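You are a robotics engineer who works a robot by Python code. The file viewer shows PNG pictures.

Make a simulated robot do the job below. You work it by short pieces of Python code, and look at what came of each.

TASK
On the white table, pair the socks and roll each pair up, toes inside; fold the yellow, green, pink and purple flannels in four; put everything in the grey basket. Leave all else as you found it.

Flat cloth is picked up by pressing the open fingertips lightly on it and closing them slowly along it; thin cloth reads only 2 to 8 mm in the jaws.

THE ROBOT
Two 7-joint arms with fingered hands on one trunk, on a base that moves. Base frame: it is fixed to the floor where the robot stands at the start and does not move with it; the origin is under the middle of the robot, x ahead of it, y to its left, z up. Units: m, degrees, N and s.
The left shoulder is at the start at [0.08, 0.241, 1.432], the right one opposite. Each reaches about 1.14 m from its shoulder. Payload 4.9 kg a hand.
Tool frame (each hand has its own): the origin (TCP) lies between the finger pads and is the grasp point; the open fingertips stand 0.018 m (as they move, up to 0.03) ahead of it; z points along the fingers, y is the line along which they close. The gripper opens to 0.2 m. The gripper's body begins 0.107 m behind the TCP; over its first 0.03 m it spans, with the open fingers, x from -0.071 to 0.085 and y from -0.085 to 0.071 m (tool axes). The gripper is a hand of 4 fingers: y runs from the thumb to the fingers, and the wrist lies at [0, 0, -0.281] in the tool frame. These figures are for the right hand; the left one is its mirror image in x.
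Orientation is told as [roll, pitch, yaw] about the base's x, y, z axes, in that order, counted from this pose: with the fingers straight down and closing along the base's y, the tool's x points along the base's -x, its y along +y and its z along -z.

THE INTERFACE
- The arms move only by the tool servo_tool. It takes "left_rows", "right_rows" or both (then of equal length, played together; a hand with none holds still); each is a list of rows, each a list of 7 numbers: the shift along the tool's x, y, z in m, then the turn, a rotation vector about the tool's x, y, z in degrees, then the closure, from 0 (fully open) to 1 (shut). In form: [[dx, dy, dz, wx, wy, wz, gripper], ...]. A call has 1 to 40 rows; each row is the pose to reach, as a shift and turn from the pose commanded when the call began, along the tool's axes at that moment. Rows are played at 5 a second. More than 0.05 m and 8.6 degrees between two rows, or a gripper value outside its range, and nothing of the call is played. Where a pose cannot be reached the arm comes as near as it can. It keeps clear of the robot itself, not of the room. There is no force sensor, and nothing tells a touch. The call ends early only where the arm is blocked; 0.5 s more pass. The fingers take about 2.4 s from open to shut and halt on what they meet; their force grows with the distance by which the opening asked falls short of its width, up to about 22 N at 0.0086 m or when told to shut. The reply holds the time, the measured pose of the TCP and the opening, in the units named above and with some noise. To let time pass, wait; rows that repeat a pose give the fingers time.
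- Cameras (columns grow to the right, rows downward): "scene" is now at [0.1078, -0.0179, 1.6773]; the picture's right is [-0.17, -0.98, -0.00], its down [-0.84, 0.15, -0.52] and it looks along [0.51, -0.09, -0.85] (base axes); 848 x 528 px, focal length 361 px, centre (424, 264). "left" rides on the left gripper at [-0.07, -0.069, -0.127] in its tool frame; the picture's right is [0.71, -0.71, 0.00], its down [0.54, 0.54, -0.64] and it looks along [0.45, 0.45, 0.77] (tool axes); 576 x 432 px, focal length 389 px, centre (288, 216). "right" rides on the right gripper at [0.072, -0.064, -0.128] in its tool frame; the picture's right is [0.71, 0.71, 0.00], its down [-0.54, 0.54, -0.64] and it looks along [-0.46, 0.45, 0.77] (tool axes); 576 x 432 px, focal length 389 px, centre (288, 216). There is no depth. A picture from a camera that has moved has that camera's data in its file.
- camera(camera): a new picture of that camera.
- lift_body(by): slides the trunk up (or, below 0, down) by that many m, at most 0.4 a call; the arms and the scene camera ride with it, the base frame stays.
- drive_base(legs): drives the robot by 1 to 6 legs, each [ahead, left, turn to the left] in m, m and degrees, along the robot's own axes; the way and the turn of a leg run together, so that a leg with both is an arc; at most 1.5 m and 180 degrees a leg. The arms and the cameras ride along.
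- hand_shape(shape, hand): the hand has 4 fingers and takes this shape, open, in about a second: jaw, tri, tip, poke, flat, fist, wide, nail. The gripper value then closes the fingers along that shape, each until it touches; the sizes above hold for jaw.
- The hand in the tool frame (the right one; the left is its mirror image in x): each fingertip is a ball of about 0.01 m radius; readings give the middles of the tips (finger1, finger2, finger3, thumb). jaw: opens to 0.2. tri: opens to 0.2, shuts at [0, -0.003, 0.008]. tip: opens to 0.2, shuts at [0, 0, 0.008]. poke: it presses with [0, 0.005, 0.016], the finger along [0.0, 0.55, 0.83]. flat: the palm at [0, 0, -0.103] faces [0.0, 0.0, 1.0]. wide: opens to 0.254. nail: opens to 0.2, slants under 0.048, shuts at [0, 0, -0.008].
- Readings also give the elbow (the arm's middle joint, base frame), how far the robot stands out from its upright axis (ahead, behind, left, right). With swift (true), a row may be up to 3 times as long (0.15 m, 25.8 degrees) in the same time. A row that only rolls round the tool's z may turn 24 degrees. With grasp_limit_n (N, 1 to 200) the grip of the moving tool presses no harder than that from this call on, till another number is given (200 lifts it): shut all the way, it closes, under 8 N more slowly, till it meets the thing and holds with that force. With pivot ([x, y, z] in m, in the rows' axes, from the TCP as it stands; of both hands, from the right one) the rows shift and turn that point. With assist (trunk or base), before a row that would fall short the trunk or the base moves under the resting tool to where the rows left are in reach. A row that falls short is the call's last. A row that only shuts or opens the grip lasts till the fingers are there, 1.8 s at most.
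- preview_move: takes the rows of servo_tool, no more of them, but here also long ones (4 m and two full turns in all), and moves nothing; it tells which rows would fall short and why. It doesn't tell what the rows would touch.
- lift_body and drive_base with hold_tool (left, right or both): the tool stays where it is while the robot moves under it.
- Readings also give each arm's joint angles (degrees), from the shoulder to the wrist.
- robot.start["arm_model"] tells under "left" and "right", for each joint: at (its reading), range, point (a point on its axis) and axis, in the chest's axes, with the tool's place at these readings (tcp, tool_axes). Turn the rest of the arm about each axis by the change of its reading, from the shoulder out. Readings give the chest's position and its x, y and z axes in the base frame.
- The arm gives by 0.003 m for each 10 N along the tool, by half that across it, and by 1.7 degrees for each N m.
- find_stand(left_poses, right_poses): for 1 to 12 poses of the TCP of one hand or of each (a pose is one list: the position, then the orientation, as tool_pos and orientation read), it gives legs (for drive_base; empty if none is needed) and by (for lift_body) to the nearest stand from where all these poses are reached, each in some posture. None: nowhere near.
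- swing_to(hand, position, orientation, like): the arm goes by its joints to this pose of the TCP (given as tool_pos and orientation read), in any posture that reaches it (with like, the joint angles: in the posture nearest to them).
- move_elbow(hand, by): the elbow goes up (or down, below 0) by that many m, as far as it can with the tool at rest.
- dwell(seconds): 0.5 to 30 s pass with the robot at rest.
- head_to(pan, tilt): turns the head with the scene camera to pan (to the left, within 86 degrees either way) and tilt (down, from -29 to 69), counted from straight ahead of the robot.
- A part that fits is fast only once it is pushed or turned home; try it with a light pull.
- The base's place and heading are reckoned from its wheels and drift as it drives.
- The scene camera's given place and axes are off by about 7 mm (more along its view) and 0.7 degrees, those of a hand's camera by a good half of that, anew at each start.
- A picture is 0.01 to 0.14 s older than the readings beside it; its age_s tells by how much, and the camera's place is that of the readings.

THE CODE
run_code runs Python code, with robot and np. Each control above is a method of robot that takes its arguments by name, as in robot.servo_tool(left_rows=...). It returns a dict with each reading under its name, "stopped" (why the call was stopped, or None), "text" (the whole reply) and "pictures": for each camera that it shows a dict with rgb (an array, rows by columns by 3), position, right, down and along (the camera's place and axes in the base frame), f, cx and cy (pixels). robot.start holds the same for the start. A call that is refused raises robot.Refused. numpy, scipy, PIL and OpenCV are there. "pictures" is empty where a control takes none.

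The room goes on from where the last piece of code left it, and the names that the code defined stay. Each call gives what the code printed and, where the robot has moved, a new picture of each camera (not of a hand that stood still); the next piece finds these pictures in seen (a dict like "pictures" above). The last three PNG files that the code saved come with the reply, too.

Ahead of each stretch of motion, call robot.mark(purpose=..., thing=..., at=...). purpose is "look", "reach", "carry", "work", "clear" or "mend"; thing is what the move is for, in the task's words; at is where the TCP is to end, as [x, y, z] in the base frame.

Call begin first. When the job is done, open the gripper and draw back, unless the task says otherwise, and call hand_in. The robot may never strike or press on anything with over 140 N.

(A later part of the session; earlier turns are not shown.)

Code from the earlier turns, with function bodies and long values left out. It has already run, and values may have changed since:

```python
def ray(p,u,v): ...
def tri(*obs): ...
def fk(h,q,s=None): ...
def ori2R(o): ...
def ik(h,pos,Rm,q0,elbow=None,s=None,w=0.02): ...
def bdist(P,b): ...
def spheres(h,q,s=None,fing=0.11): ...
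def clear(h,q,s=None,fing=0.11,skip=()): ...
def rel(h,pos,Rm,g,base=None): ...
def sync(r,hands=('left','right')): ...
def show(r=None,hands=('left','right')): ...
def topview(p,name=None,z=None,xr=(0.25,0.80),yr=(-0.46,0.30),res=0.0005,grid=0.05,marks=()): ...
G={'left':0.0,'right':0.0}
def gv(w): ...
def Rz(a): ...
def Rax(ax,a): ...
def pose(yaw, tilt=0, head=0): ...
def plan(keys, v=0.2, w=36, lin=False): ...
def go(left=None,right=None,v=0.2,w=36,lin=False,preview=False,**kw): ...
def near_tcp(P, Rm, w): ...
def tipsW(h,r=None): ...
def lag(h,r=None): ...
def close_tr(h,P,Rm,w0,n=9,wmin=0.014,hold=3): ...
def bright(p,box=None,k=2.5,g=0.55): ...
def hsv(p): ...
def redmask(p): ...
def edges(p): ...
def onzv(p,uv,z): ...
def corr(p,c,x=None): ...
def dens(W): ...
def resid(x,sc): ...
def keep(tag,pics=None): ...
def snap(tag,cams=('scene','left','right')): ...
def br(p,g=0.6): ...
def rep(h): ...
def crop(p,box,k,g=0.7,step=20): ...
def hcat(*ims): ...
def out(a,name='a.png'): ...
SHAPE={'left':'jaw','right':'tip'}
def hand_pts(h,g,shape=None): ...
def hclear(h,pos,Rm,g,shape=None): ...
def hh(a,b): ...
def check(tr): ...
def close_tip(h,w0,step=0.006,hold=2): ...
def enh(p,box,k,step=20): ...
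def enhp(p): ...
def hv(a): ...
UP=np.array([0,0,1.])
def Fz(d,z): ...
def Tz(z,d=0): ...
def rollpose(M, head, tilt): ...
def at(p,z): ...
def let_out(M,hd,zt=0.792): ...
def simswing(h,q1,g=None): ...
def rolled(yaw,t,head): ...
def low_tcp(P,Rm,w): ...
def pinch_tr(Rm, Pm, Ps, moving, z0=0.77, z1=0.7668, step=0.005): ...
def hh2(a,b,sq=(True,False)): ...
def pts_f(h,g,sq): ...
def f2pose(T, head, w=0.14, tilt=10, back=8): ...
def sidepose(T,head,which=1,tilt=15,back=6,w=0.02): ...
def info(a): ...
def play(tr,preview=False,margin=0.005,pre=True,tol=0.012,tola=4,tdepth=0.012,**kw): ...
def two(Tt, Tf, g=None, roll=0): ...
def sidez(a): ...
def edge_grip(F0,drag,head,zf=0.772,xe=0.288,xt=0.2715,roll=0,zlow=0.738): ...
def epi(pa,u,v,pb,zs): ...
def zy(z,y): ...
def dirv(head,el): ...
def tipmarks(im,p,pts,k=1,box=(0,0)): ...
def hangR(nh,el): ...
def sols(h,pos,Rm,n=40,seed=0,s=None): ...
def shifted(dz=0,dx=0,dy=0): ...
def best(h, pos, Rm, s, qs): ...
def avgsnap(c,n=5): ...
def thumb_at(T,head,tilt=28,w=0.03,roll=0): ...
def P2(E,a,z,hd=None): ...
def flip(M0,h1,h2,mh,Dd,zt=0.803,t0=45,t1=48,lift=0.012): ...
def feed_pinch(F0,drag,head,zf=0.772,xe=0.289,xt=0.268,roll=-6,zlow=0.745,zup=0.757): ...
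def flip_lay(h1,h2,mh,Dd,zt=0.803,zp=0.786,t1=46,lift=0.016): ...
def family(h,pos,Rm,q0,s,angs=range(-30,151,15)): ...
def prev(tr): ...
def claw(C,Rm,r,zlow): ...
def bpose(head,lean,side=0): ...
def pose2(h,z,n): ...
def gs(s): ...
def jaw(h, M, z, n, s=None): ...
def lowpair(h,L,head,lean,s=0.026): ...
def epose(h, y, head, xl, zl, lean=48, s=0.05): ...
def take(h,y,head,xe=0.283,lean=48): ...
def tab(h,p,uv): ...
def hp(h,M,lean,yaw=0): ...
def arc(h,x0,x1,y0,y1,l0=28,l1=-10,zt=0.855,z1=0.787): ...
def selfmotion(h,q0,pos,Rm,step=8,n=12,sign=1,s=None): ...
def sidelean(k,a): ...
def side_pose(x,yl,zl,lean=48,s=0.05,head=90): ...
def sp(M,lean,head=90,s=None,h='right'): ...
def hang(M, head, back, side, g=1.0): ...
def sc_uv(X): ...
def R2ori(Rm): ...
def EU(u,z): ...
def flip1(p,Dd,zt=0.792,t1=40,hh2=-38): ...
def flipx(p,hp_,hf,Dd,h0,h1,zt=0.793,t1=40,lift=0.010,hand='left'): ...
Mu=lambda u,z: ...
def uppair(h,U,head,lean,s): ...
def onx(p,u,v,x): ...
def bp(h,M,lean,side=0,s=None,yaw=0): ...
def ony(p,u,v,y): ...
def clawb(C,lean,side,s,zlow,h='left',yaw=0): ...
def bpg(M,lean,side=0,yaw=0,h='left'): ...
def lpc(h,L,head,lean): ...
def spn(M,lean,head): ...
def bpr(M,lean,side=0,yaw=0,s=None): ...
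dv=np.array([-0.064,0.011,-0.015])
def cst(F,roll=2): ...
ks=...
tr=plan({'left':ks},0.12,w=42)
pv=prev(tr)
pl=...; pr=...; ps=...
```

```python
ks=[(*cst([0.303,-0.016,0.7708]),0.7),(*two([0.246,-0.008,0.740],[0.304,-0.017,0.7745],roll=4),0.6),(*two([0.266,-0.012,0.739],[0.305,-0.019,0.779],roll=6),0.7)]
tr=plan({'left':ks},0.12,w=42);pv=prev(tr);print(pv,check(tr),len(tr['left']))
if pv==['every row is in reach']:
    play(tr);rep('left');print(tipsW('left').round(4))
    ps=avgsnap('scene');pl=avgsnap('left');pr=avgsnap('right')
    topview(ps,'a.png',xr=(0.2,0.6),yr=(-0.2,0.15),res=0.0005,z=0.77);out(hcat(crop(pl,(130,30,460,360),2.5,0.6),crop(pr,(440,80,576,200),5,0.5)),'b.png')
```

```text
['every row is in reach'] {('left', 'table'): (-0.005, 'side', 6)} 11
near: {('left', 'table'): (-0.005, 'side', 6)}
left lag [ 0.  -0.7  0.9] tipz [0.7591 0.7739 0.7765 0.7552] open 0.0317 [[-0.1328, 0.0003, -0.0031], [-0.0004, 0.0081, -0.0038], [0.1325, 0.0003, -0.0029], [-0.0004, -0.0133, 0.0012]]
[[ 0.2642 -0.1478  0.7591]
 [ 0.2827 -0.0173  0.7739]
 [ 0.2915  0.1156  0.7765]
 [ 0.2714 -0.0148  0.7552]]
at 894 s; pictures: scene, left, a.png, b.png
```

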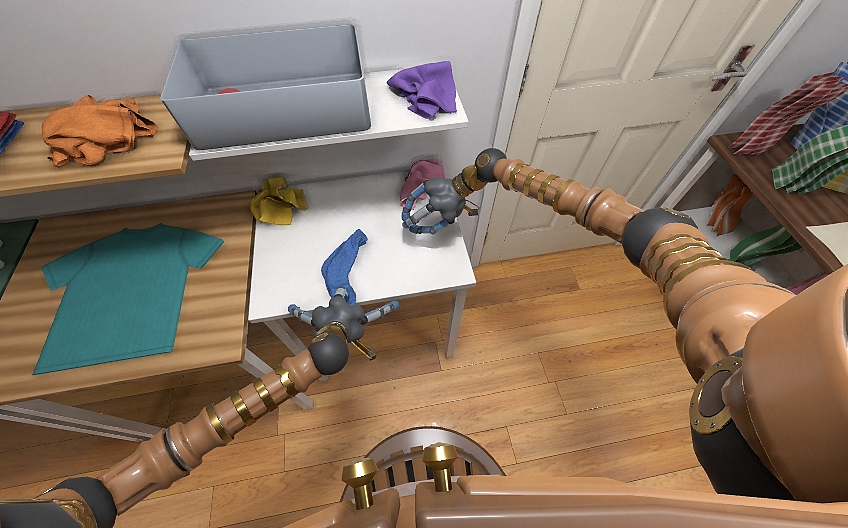

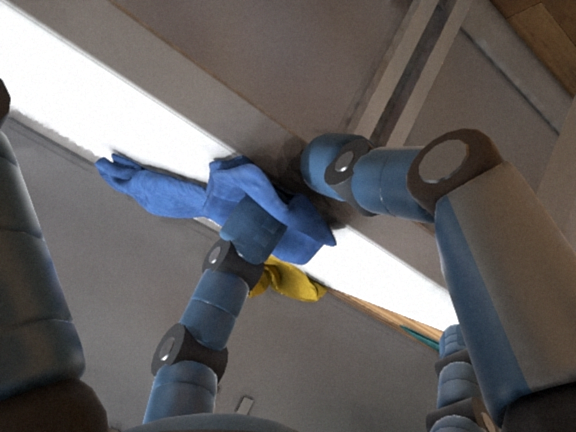

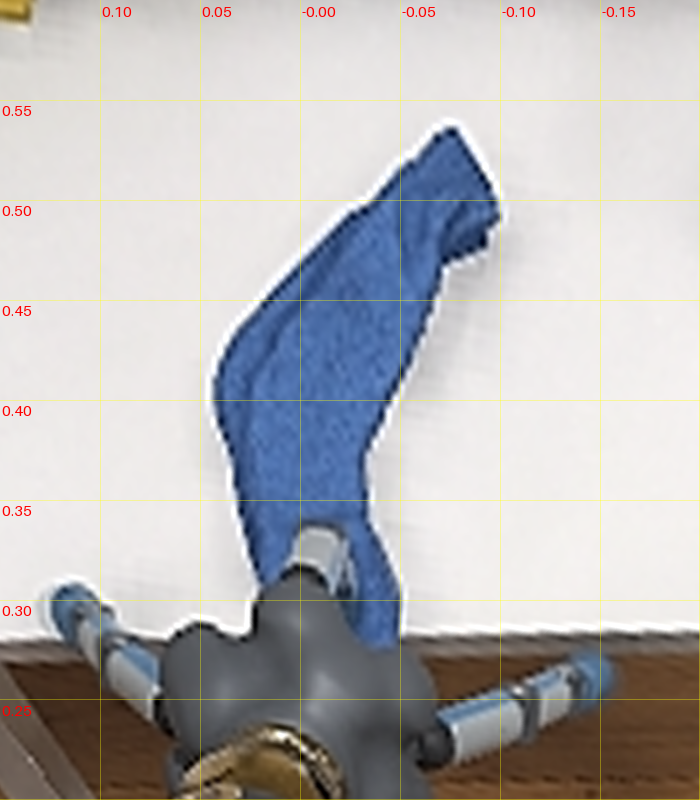

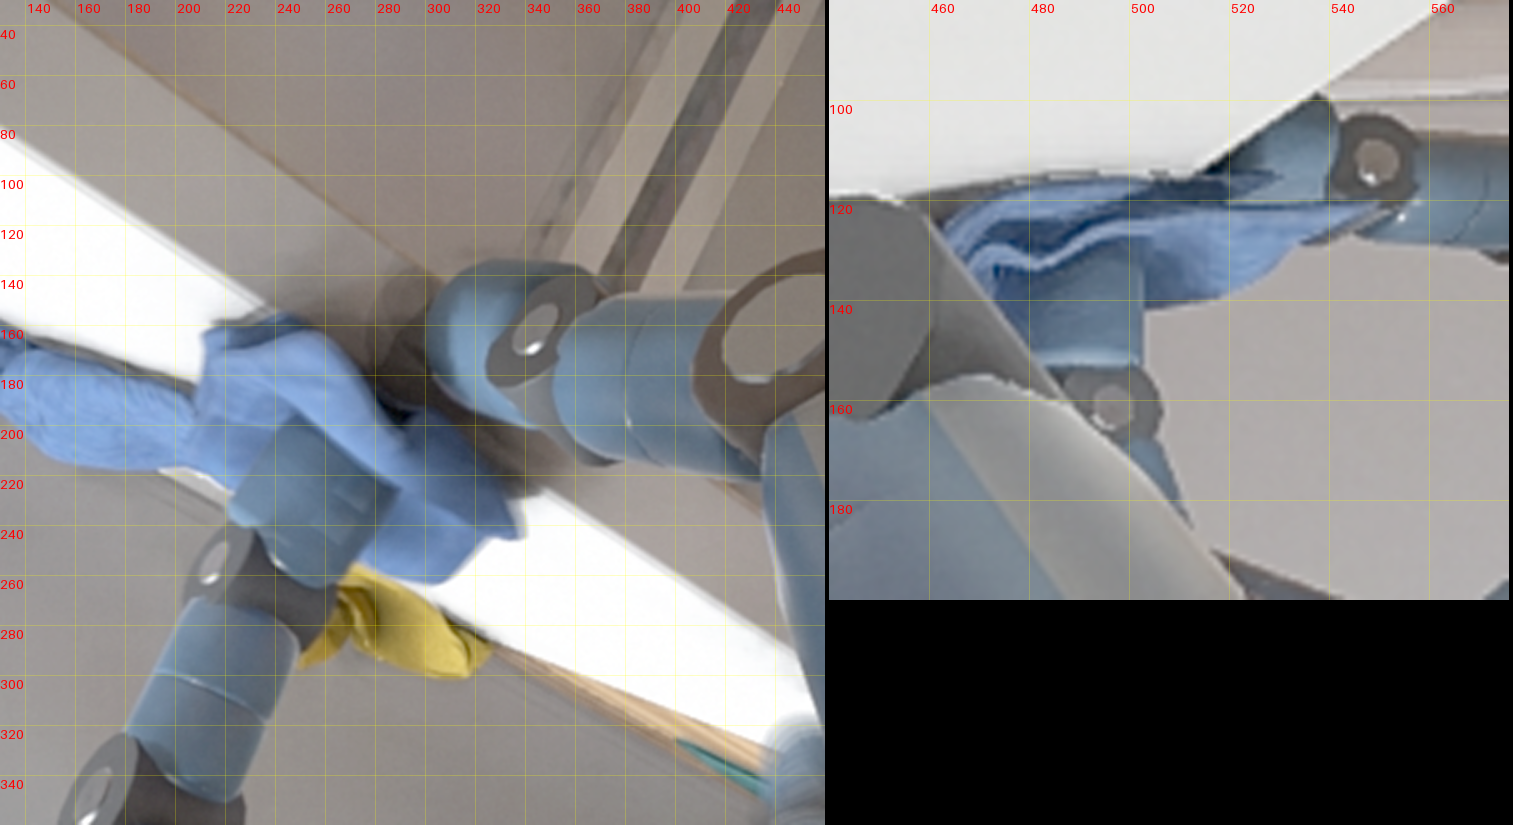

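```python
a=two([0.2695,-0.014,0.748],[0.292,-0.018,0.776],roll=6)
b=two([0.2695,-0.014,0.757],[0.2865,-0.017,0.777],roll=6)
robot.mark(purpose='work',thing='blue socks',at=[float(x) for x in b[0]])
go(left=[(*a,0.5),(*b,0.4),(b[0],b[1],1.0,0.8)],v=0.08,w=40)
rep('left');T=tipsW('left');print(T.round(4),np.linalg.norm(T[1]-T[3]))
ps=avgsnap('scene');pl=avgsnap('left');pr=avgsnap('right')
topview(ps,'a.png',xr=(0.2,0.6),yr=(-0.2,0.15),res=0.0005,z=0.77);out(hcat(crop(pl,(130,30,460,360),2.5,0.6),crop(pr,(440,80,576,200),5,0.5)),'b.png')
```

```text
near: {('left', 'table'): (-0.002, 'side', 0)}
left lag [ 0.5 -0.4 -0.5] tipz [0.7604 0.7766 0.7752 0.7594] open 0.0185 [[-0.1162, -0.001, 0.0054], [0.0001, 0.0087, 0.0027], [0.1146, 0.0002, 0.0057], [0.0003, -0.0128, 0.004]]
[[ 0.2646 -0.1312  0.7604]
 [ 0.28   -0.0166  0.7766]
 [ 0.288   0.0979  0.7752]
 [ 0.2673 -0.0141  0.7594]] 0.021540194985189966
at 896 s; pictures: scene, left, a.png, b.png
```

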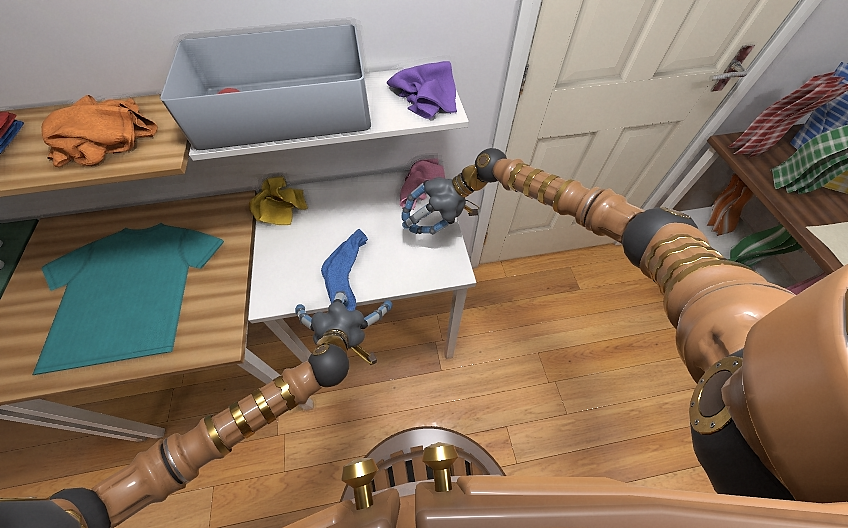

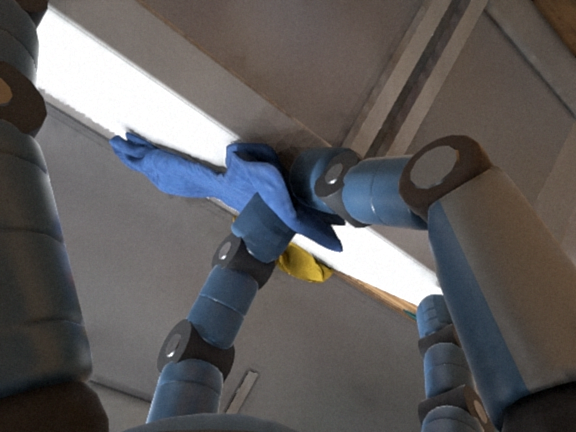

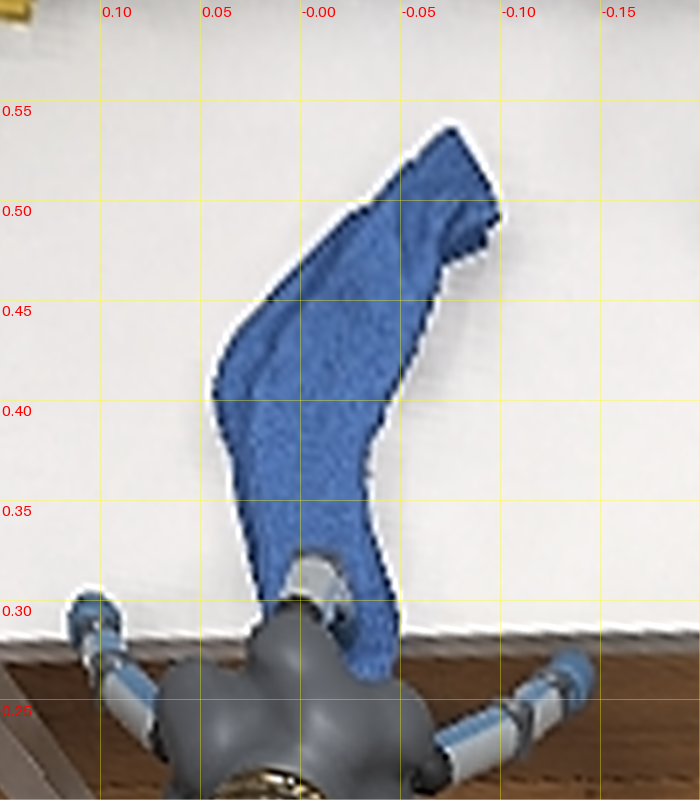

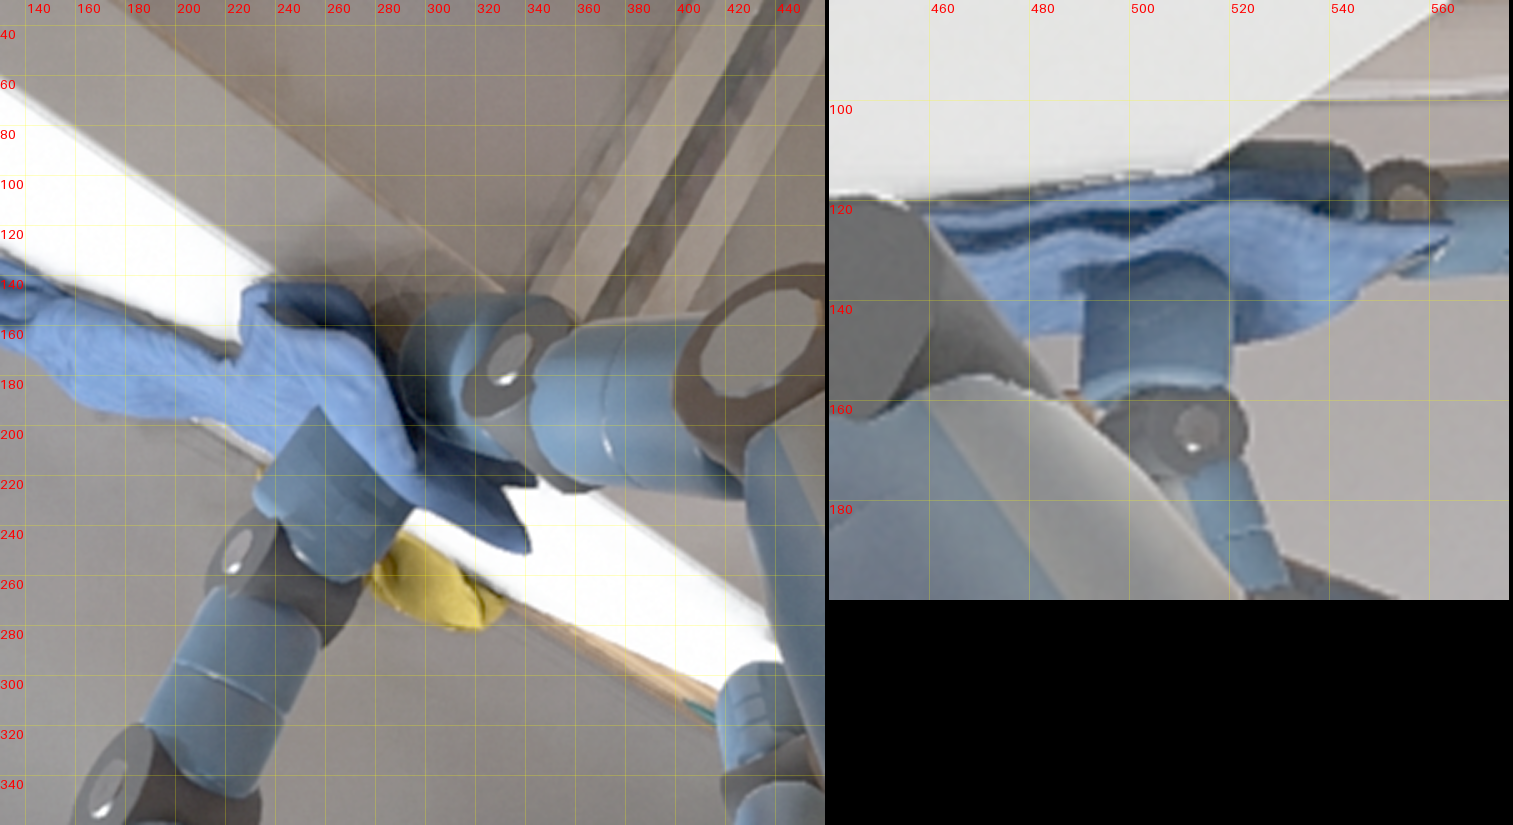

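```python
fl,M1=flipx(0.026,4,6,0.056,-8,6,zt=0.791,t1=39,lift=0.010);print(M1)
tr=plan({'left':fl},0.08);pv=prev(tr);print(pv)
if pv==['every row is in reach']:
    play(tr)
    rep('left');T=tipsW('left');print(T.round(4),np.linalg.norm(T[1]-T[3]))
    ps=avgsnap('scene');pl=avgsnap('left');pr=avgsnap('right')
    topview(ps,'a.png',xr=(0.2,0.6),yr=(-0.2,0.15),res=0.0005,z=0.775);out(hcat(crop(pl,(130,30,460,360),2.5,0.6),crop(pr,(420,80,576,200),5,0.5)),'b.png')
```

```text
[ 0.3034 -0.0114  0.768 ]
['every row is in reach']
near: {('left', 'table'): (0.005, 'finger', 0)}
left lag [ 0.1 -1.  -0.2] tipz [0.7906 0.7885 0.7893 0.7996] open 0.0178 [[-0.116, 0.0002, 0.0061], [0.0006, 0.0073, 0.002], [0.1146, 0.0002, 0.0057], [0.0003, -0.0128, 0.004]]
[[ 0.3151 -0.1278  0.7906]
 [ 0.3109 -0.011   0.7885]
 [ 0.2912  0.1016  0.7893]
 [ 0.2942 -0.013   0.7996]] 0.020201485093923166
at 900 s; pictures: scene, left, a.png, b.png
```

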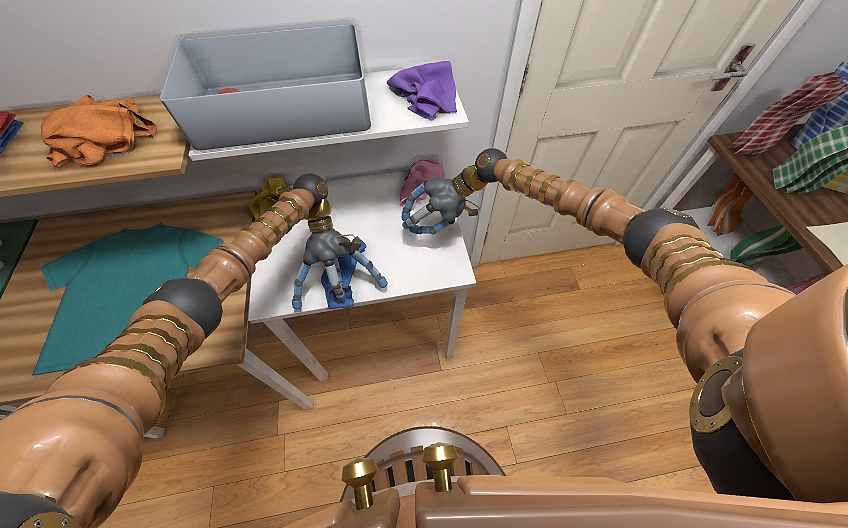

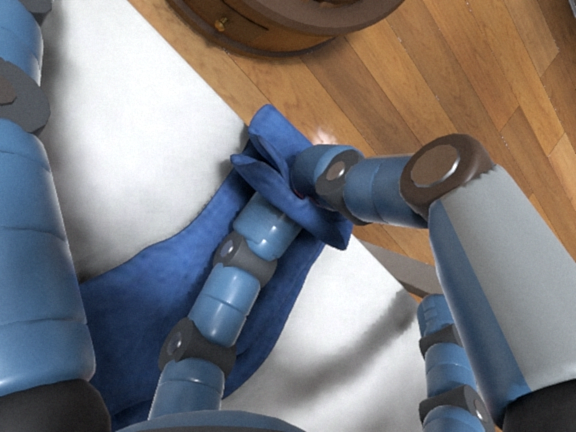

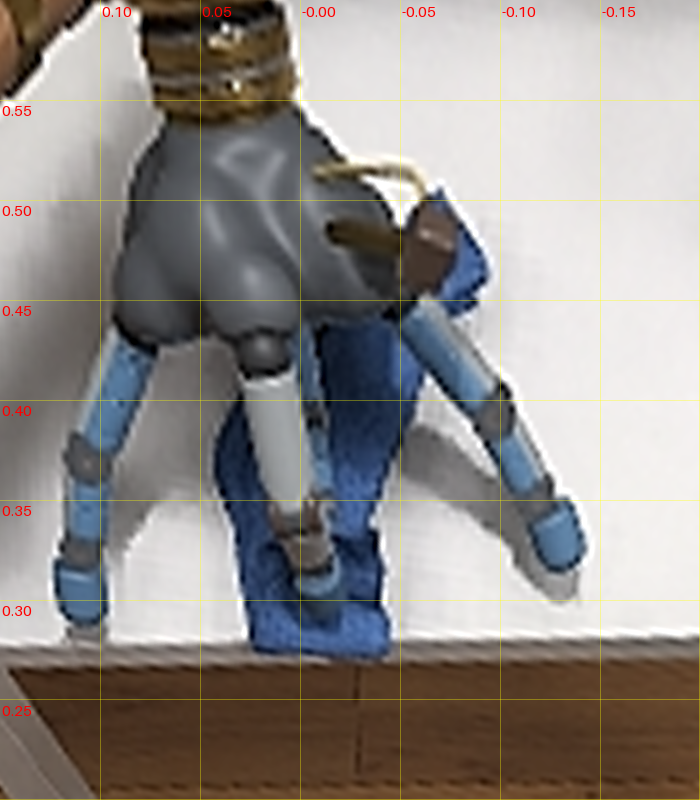

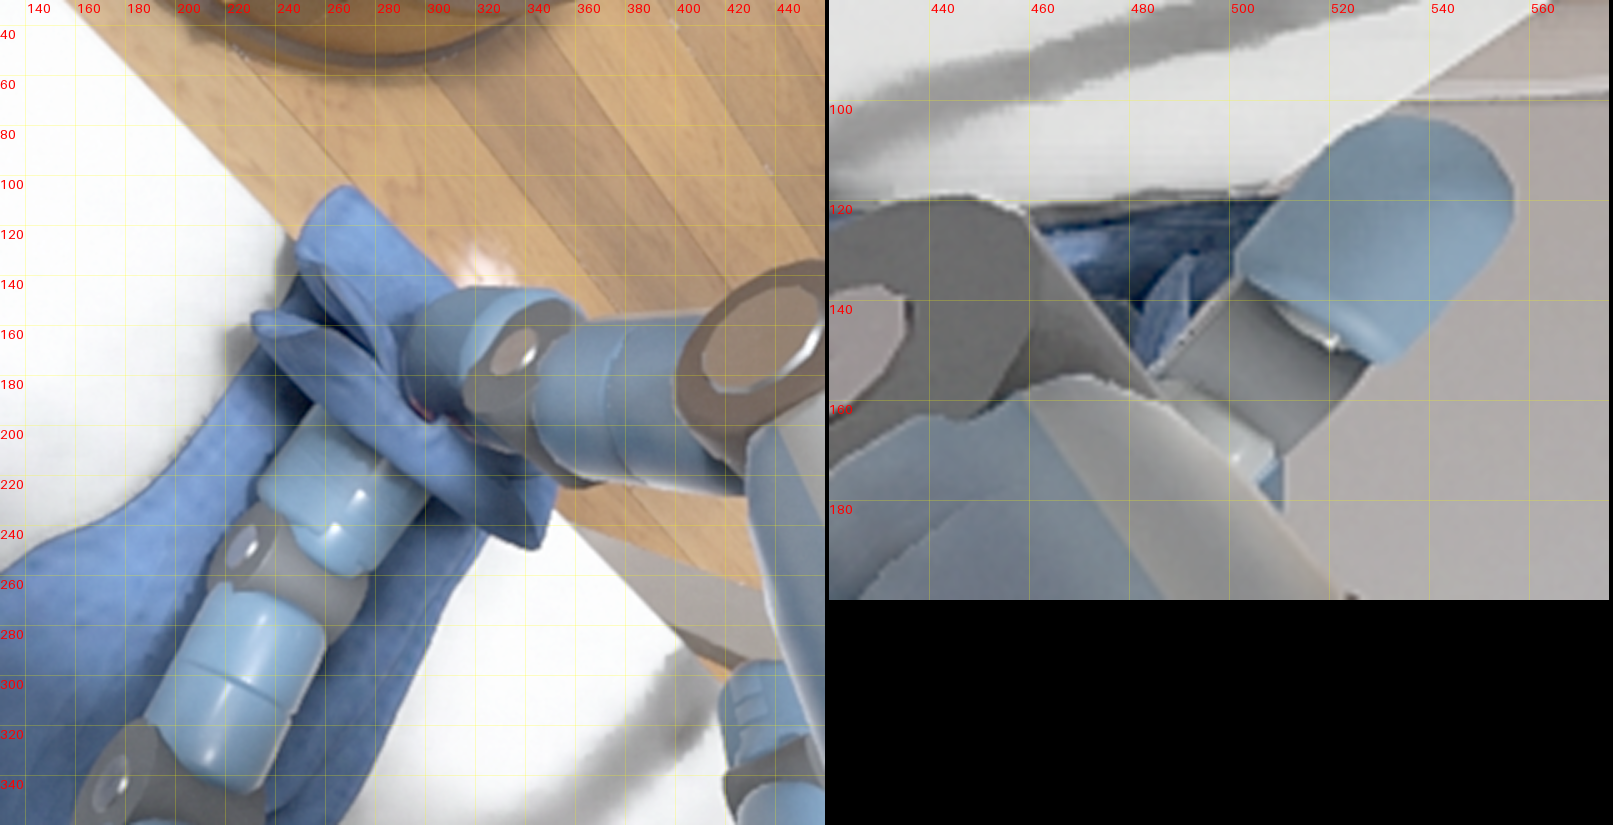

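```python
M1=np.array([0.307,-0.0115,0.792]);d=hv(3);Mu=lambda u,z: at(M1+u*d,z)
F0=np.array([0.3135,-0.011,0.7712])
ks=[(*rollpose(M1,5,39),1.0,0.3),
    (*two(Mu(-0.009,0.799),Mu(0.017,0.786)),0.5),
    (*two(Mu(-0.011,0.791),Mu(0.038,0.792)),0.6),
    (*two(Mu(-0.013,0.785),Mu(0.040,0.814)),0.6),
    (*two(Mu(-0.015,0.786),Mu(0.016,0.816)),0.7),
    (*two(Mu(-0.018,0.786),at(F0+0.003*d,0.792)),0.7),
    (*two(Mu(-0.021,0.788),F0),0.7)]
tr=plan({'left':ks},0.08,w=40);pv=prev(tr);print(pv)
if pv==['every row is in reach']:
    play(tr)
    rep('left');T=tipsW('left');print(T.round(4))
    ps=avgsnap('scene');pl=avgsnap('left');pr=avgsnap('right')
    topview(ps,'a.png',xr=(0.2,0.6),yr=(-0.2,0.15),res=0.0005,z=0.775);out(crop(pl,(130,30,460,360),3,0.6),'b.png')
```

```text
['every row is in reach']
near: {('left', 'table'): (-0.001, 'finger', 26)}
left lag [ 1.1 -1.1  1. ] tipz [0.7992 0.776  0.7987 0.7893] open 0.0132 [[-0.1466, 0.0003, -0.0132], [0.0018, 0.0125, 0.0056], [0.1452, -0.0002, -0.0141], [-0.0002, -0.0157, 0.0075]]
[[ 0.3206 -0.1586  0.7992]
 [ 0.3126 -0.0105  0.776 ]
 [ 0.3039  0.1327  0.7987]
 [ 0.2877 -0.0139  0.7893]]
at 906 s; pictures: scene, left, a.png, b.png
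```

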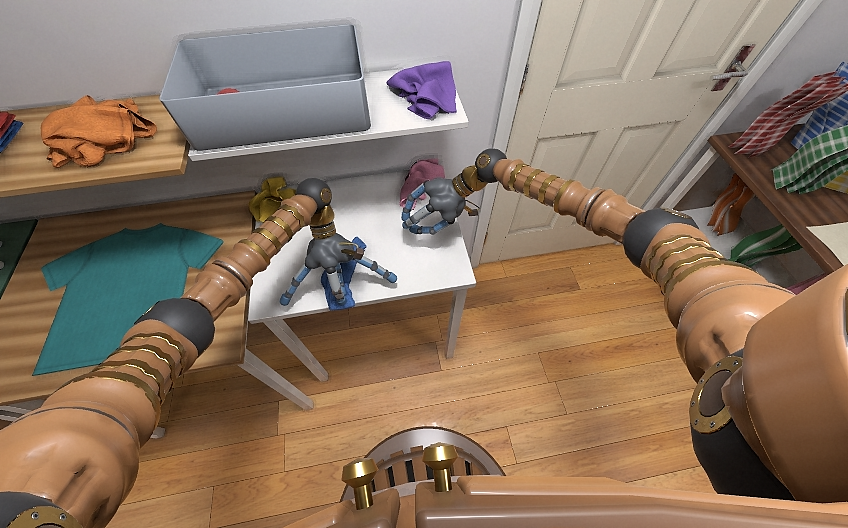

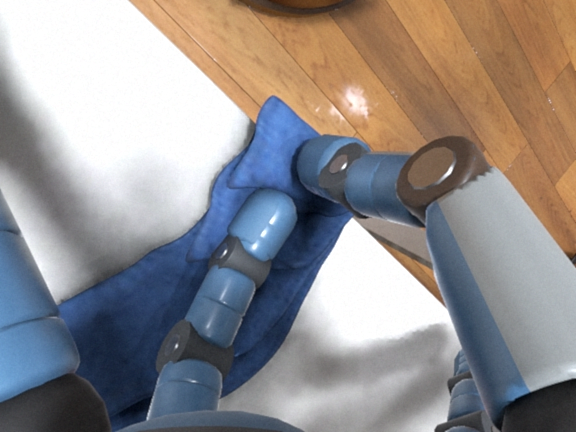

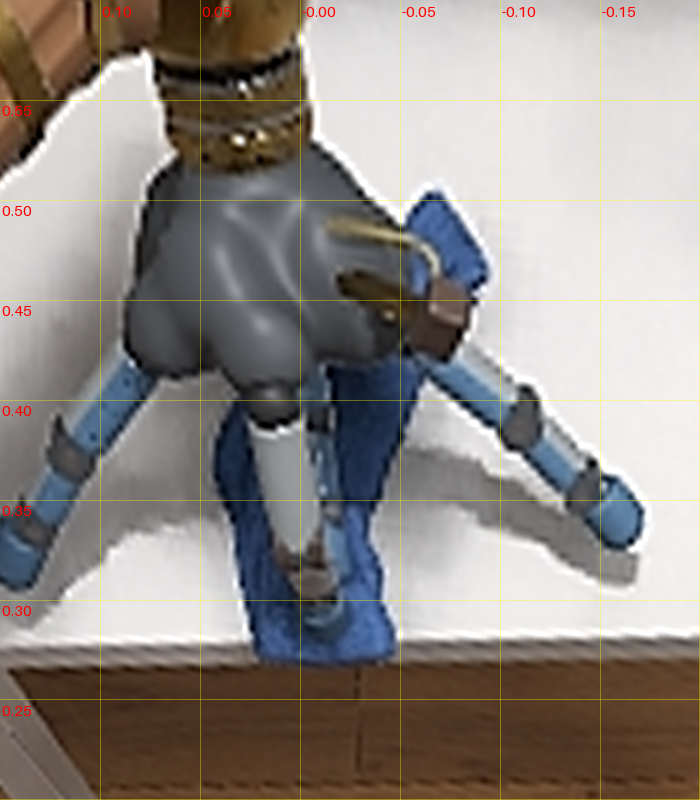

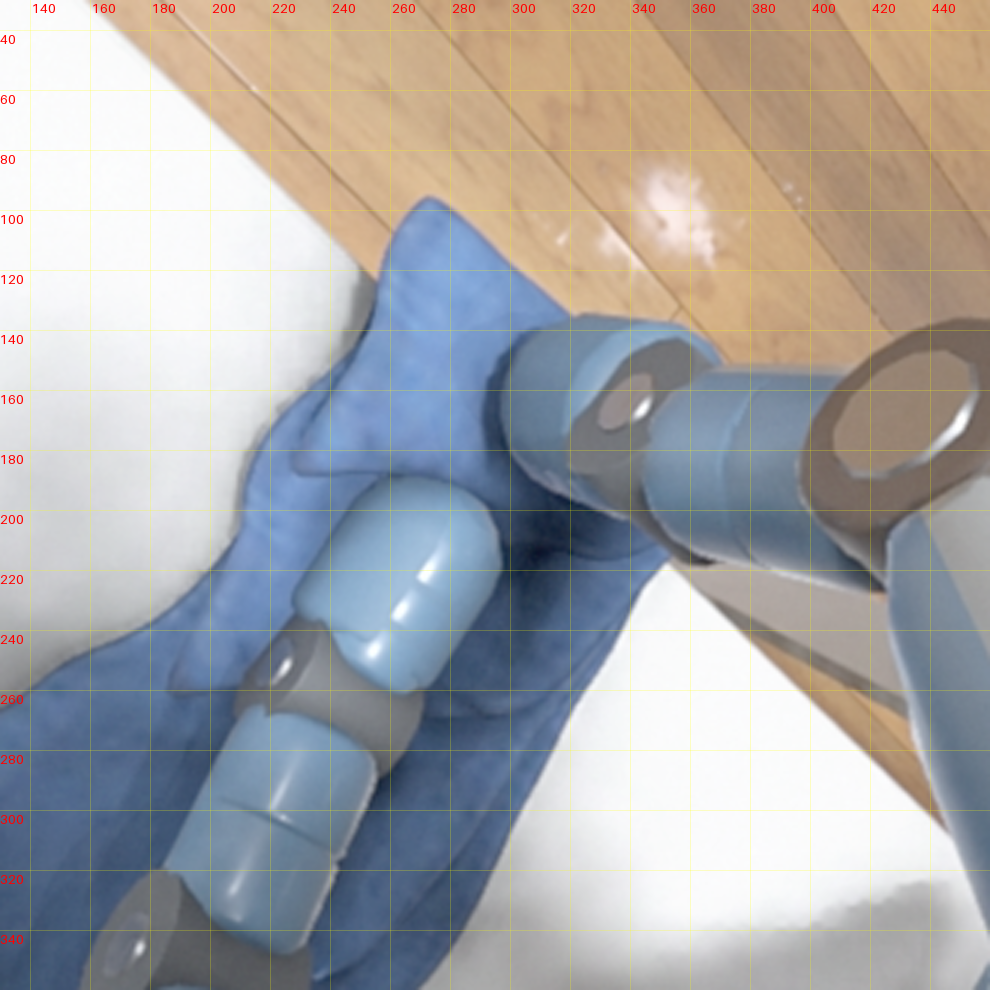

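```python
F0=np.array([0.302,-0.011,0.7712]);F1=np.array([0.2885,-0.011,0.7712])
ks=[(*two([0.283,-0.013,0.788],[0.311,-0.011,0.786]),0.4),(*two([0.276,-0.012,0.790],[0.304,-0.011,0.786]),0.3),(*two([0.276,-0.012,0.790],F0+0.001*UP),0.6),
    (*two([0.250,-0.008,0.782],F0,roll=2),0.6),(*two([0.252,-0.004,0.750],F0,roll=4),0.8),(*two([0.247,-0.004,0.742],F1,roll=5),0.7),(*two([0.266,-0.008,0.746],F1+[0.001,0,0.003],roll=6),0.6)]
tr=plan({'left':ks},0.08,w=40);pv=prev(tr);print(pv,check(tr))
if pv==['every row is in reach']:
    play(tr)
    rep('left');T=tipsW('left');print(T.round(4))
    ps=avgsnap('scene');pl=avgsnap('left');pr=avgsnap('right')
    topview(ps,'a.png',xr=(0.2,0.6),yr=(-0.2,0.15),res=0.0005,z=0.775);out(hcat(crop(pl,(130,30,460,360),2.5,0.6),crop(pr,(440,80,576,200),5,0.5)),'b.png')
```

```text
['every row is in reach'] {('left', 'table'): (-0.004, 'side', 19)}
near: {('left', 'table'): (-0.004, 'side', 19)}
left lag [ 0.4 -0.7 -0.3] tipz [0.7632 0.7766 0.7802 0.7502] open 0.0251 [[-0.1454, 0.0, -0.012], [0.0008, 0.0204, 0.0062], [0.1423, 0.0001, -0.0095], [0.0001, -0.0145, 0.0057]]
[[ 0.2554 -0.1552  0.7632]
 [ 0.2898 -0.0112  0.7766]
 [ 0.2719  0.1315  0.7802]
 [ 0.2671 -0.009   0.7502]]
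at 912 s; pictures: scene, left, a.png, b.png
```

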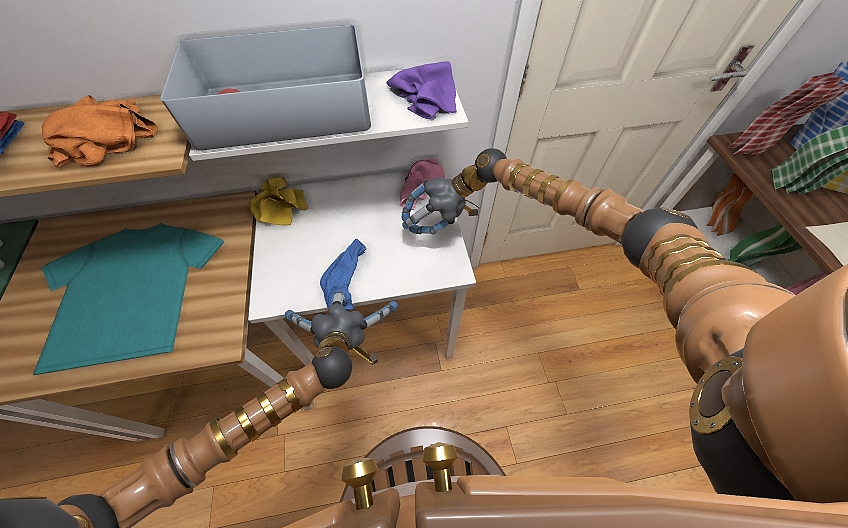

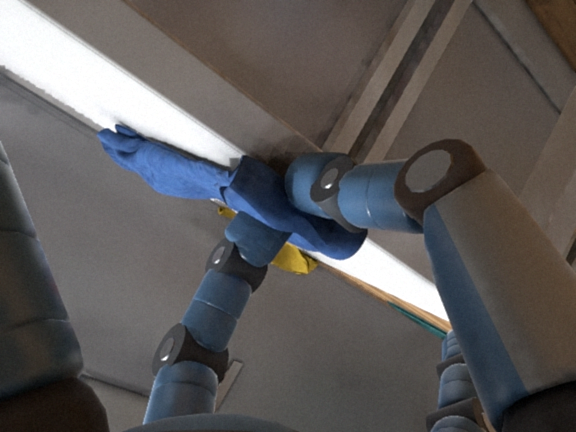

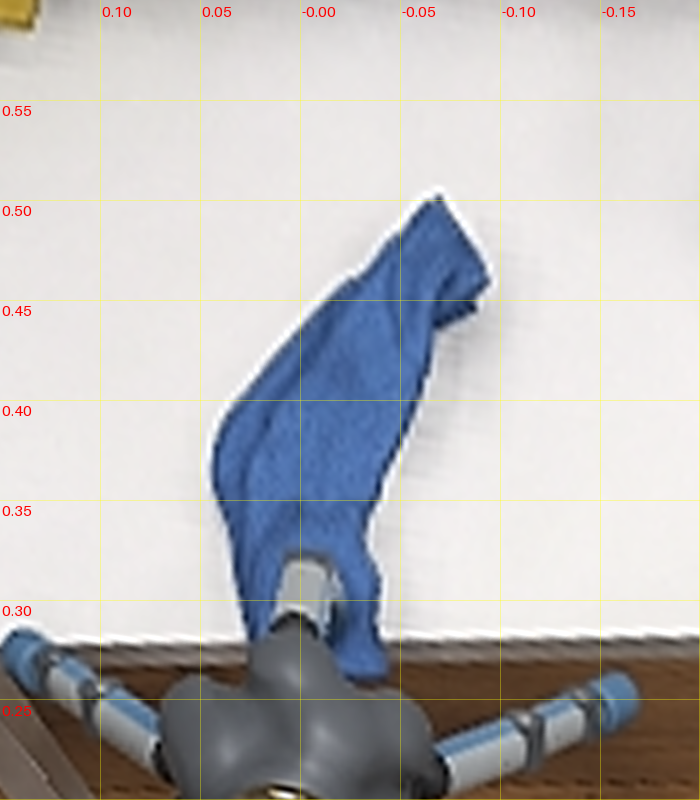

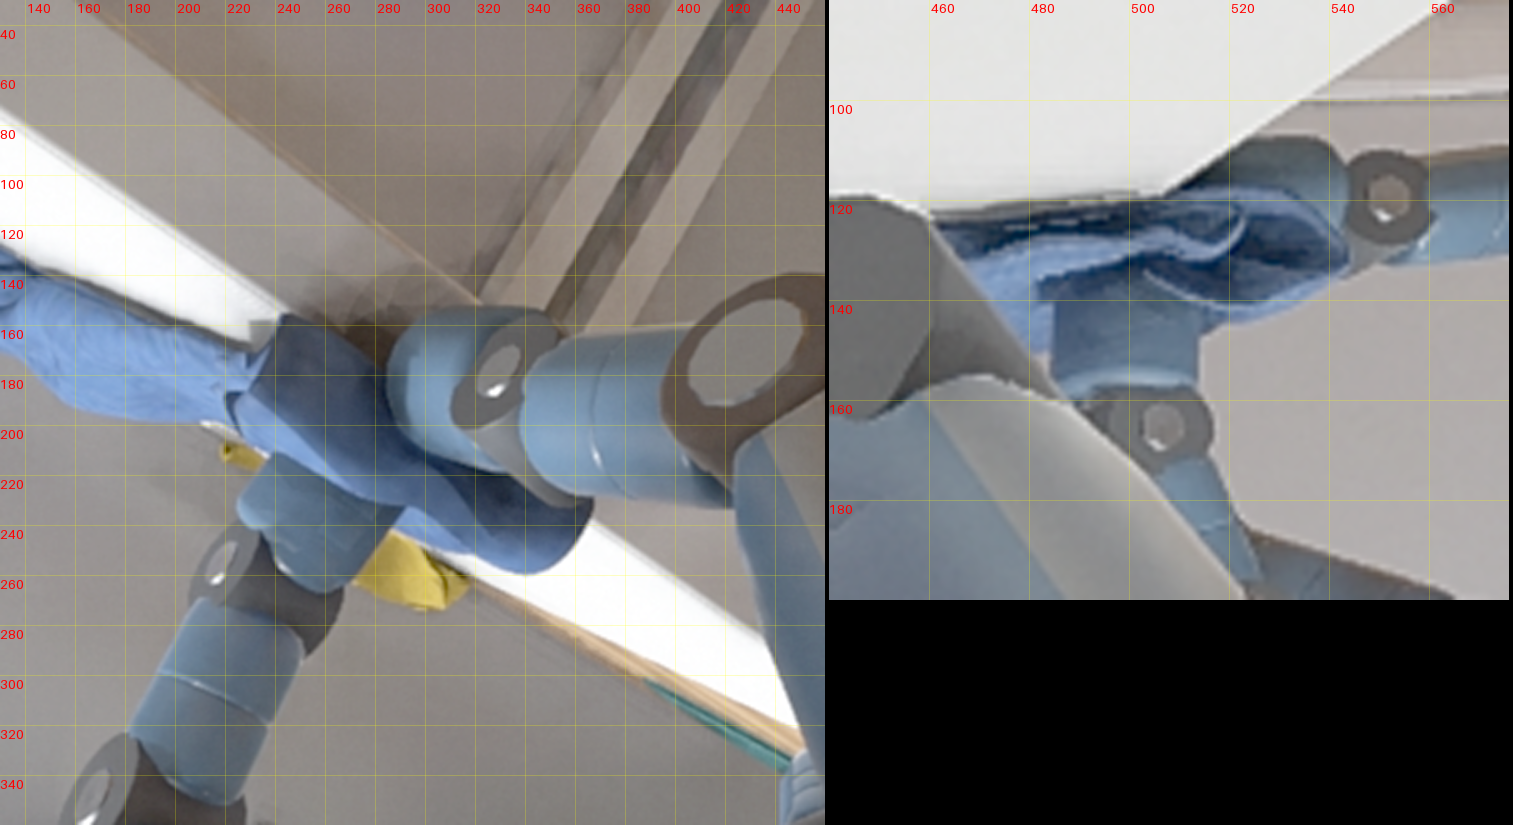

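```python
b=two([0.2695,-0.009,0.7575],[0.2865,-0.0115,0.7775],roll=6)
go(left=[(*b,0.5),(b[0],b[1],1.0,0.8)],v=0.08,w=40)
rep('left');T=tipsW('left');print(T.round(4),np.linalg.norm(T[1]-T[3]))
pr=avgsnap('right');pl=avgsnap('left');out(hcat(crop(pl,(130,30,460,360),2.5,0.6),crop(pr,(440,80,576,200),5,0.5)),'c.png')
if np.linalg.norm(T[1]-T[3])>0.0185:
    fl,M1=flipx(0.034,2,6,0.060,-6,4,zt=0.793,t1=39,lift=0.010);print(M1)
    tr=plan({'left':fl},0.08);pv=prev(tr);print(pv)
    if pv==['every row is in reach']:
        play(tr)
        rep('left');T=tipsW('left');print(T.round(4),np.linalg.norm(T[1]-T[3]))
        ps=avgsnap('scene');pl=avgsnap('left')
        topview(ps,'a.png',xr=(0.2,0.6),yr=(-0.2,0.15),res=0.0005,z=0.775);out(crop(pl,(130,30,460,360),3,0.6),'b.png')
```

```text
near: {('left', 'table'): (0.001, 'finger', 6)}
left lag [ 0.5 -0.1 -0.5] tipz [0.7612 0.7792 0.7746 0.7626] open 0.0178 [[-0.1148, 0.0005, 0.0062], [-0.0005, 0.0124, 0.0037], [0.1149, -0.0007, 0.007], [0.0001, -0.0091, 0.0042]]
[[ 0.2697 -0.1247  0.7612]
 [ 0.2832 -0.012   0.7792]
 [ 0.2851  0.1041  0.7746]
 [ 0.2698 -0.0094  0.7626]] 0.02151418136950605
[ 0.3022 -0.0056  0.7709]
['every row is in reach']
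near: {('left', 'table'): (0.006, 'finger', 0)}
left lag [ 0.5 -0.8 -1.1] tipz [0.7909 0.7865 0.7906 0.7978] open 0.0168 [[-0.1148, 0.0005, 0.0062], [-0.0002, 0.0106, 0.0034], [0.1149, -0.0007, 0.007], [-0.0005, -0.0101, 0.0056]]
[[ 0.3101 -0.121   0.7909]
 [ 0.3119 -0.006   0.7865]
 [ 0.293   0.1081  0.7906]
 [ 0.2945 -0.0075  0.7978]] 0.020818741556587864
at 918 s; pictures: scene, left, c.png, a.png, b.png
```

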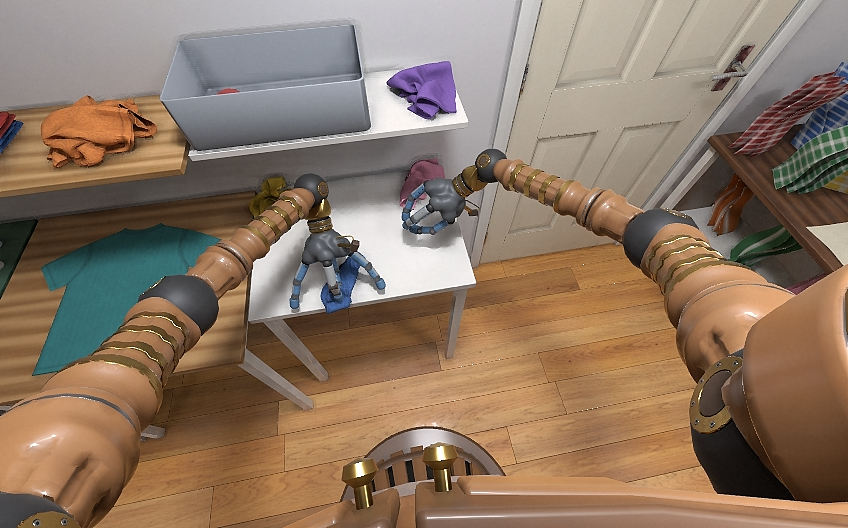

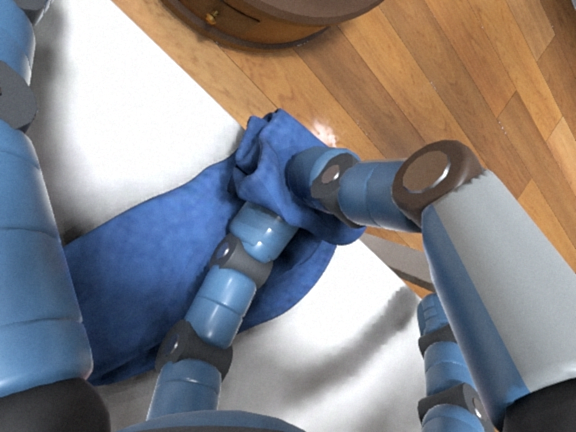

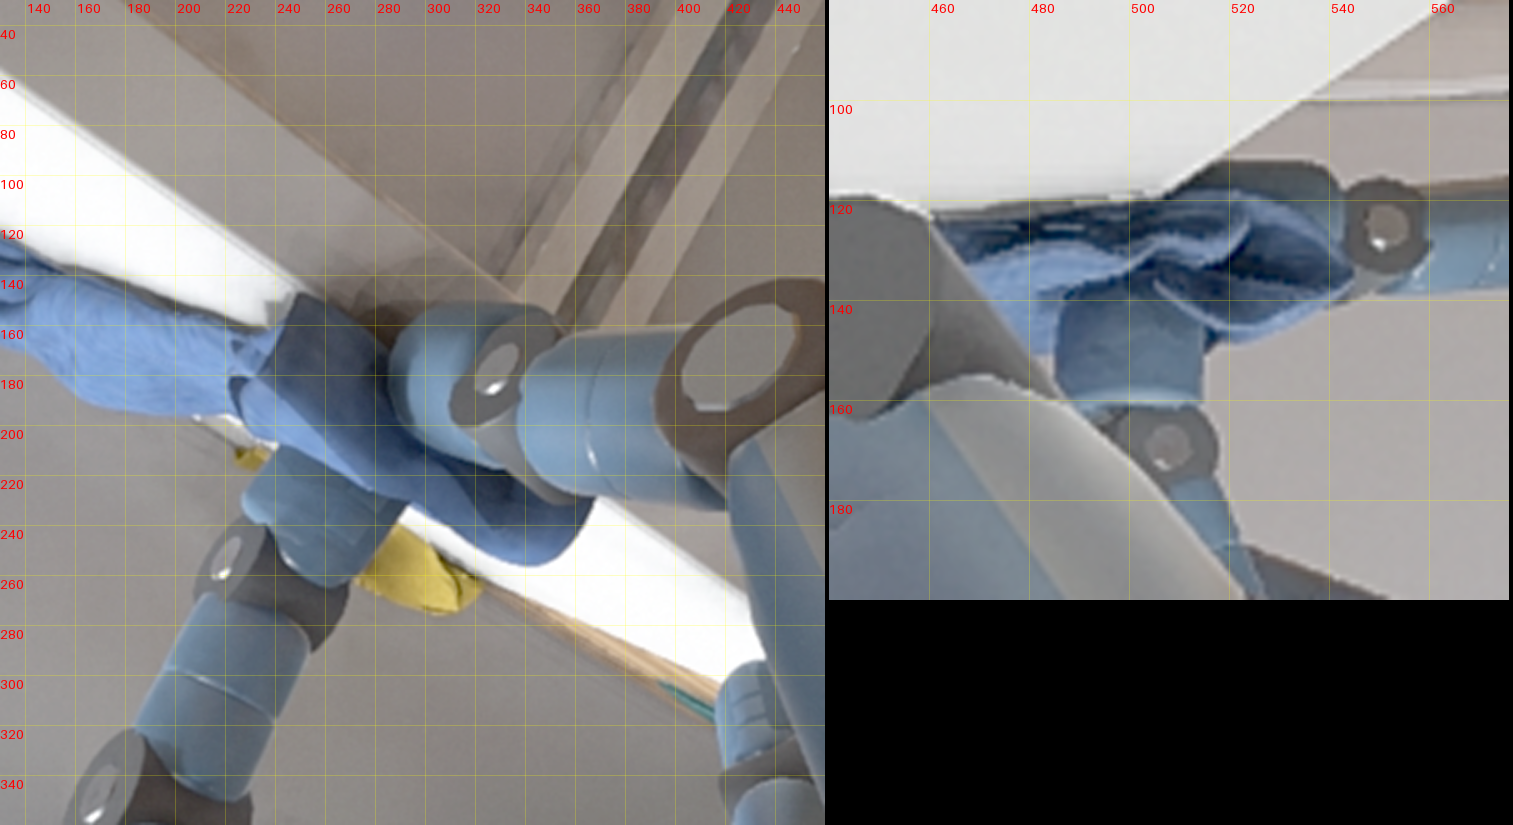

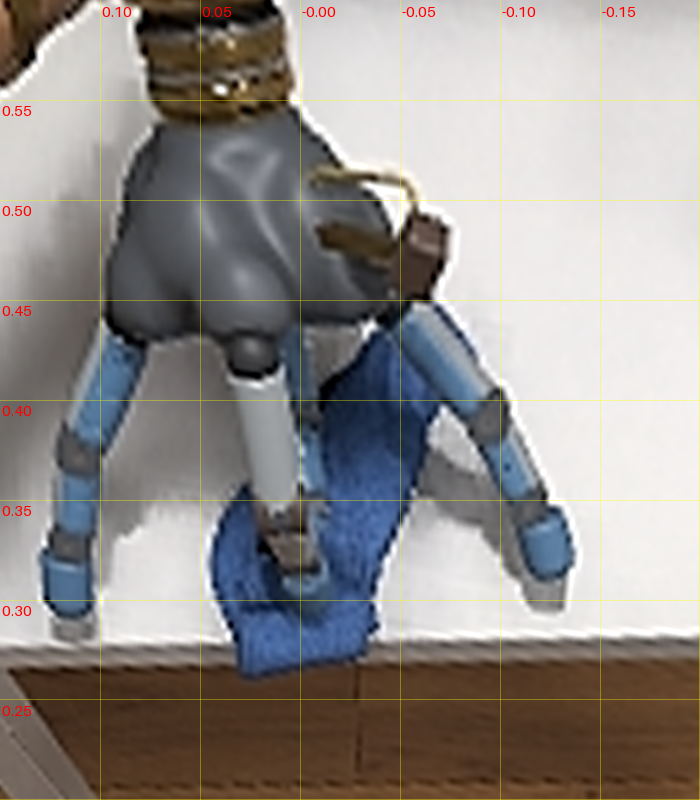

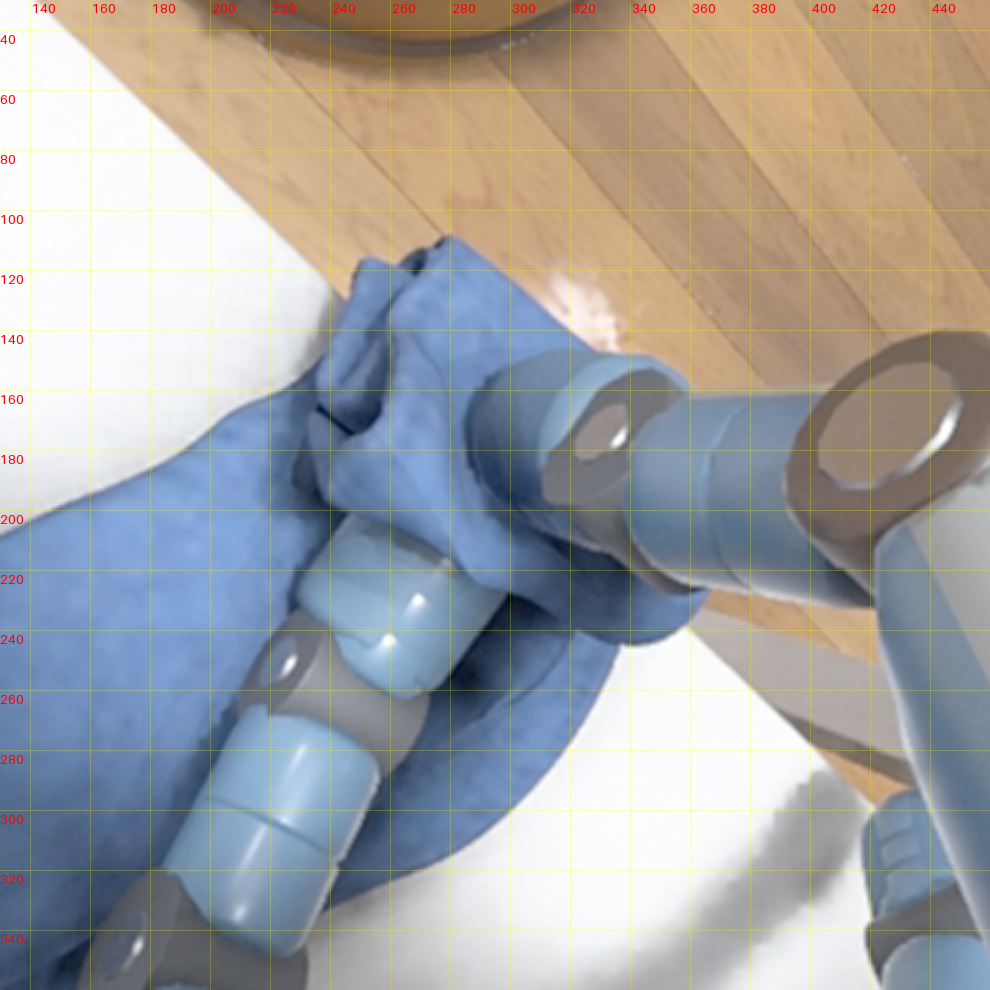

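```python
import time, inspect
print(tipsW('left'),G,SHAPE)
ps=avgsnap('scene');pl=avgsnap('left')
topview(ps,'a.png',z=0.775,xr=(0.2,0.55),yr=(-0.2,0.15),res=0.0005)
out(bright(pl,k=1.6),'b.png')
```

```text
[[ 0.3101 -0.121   0.7909]
 [ 0.3119 -0.006   0.7865]
 [ 0.293   0.1081  0.7906]
 [ 0.2945 -0.0075  0.7978]] {'left': 1.0, 'right': 0.9444365081389595} {'left': 'tip', 'right': 'jaw'}
at 918 s; pictures: a.png, b.png
```

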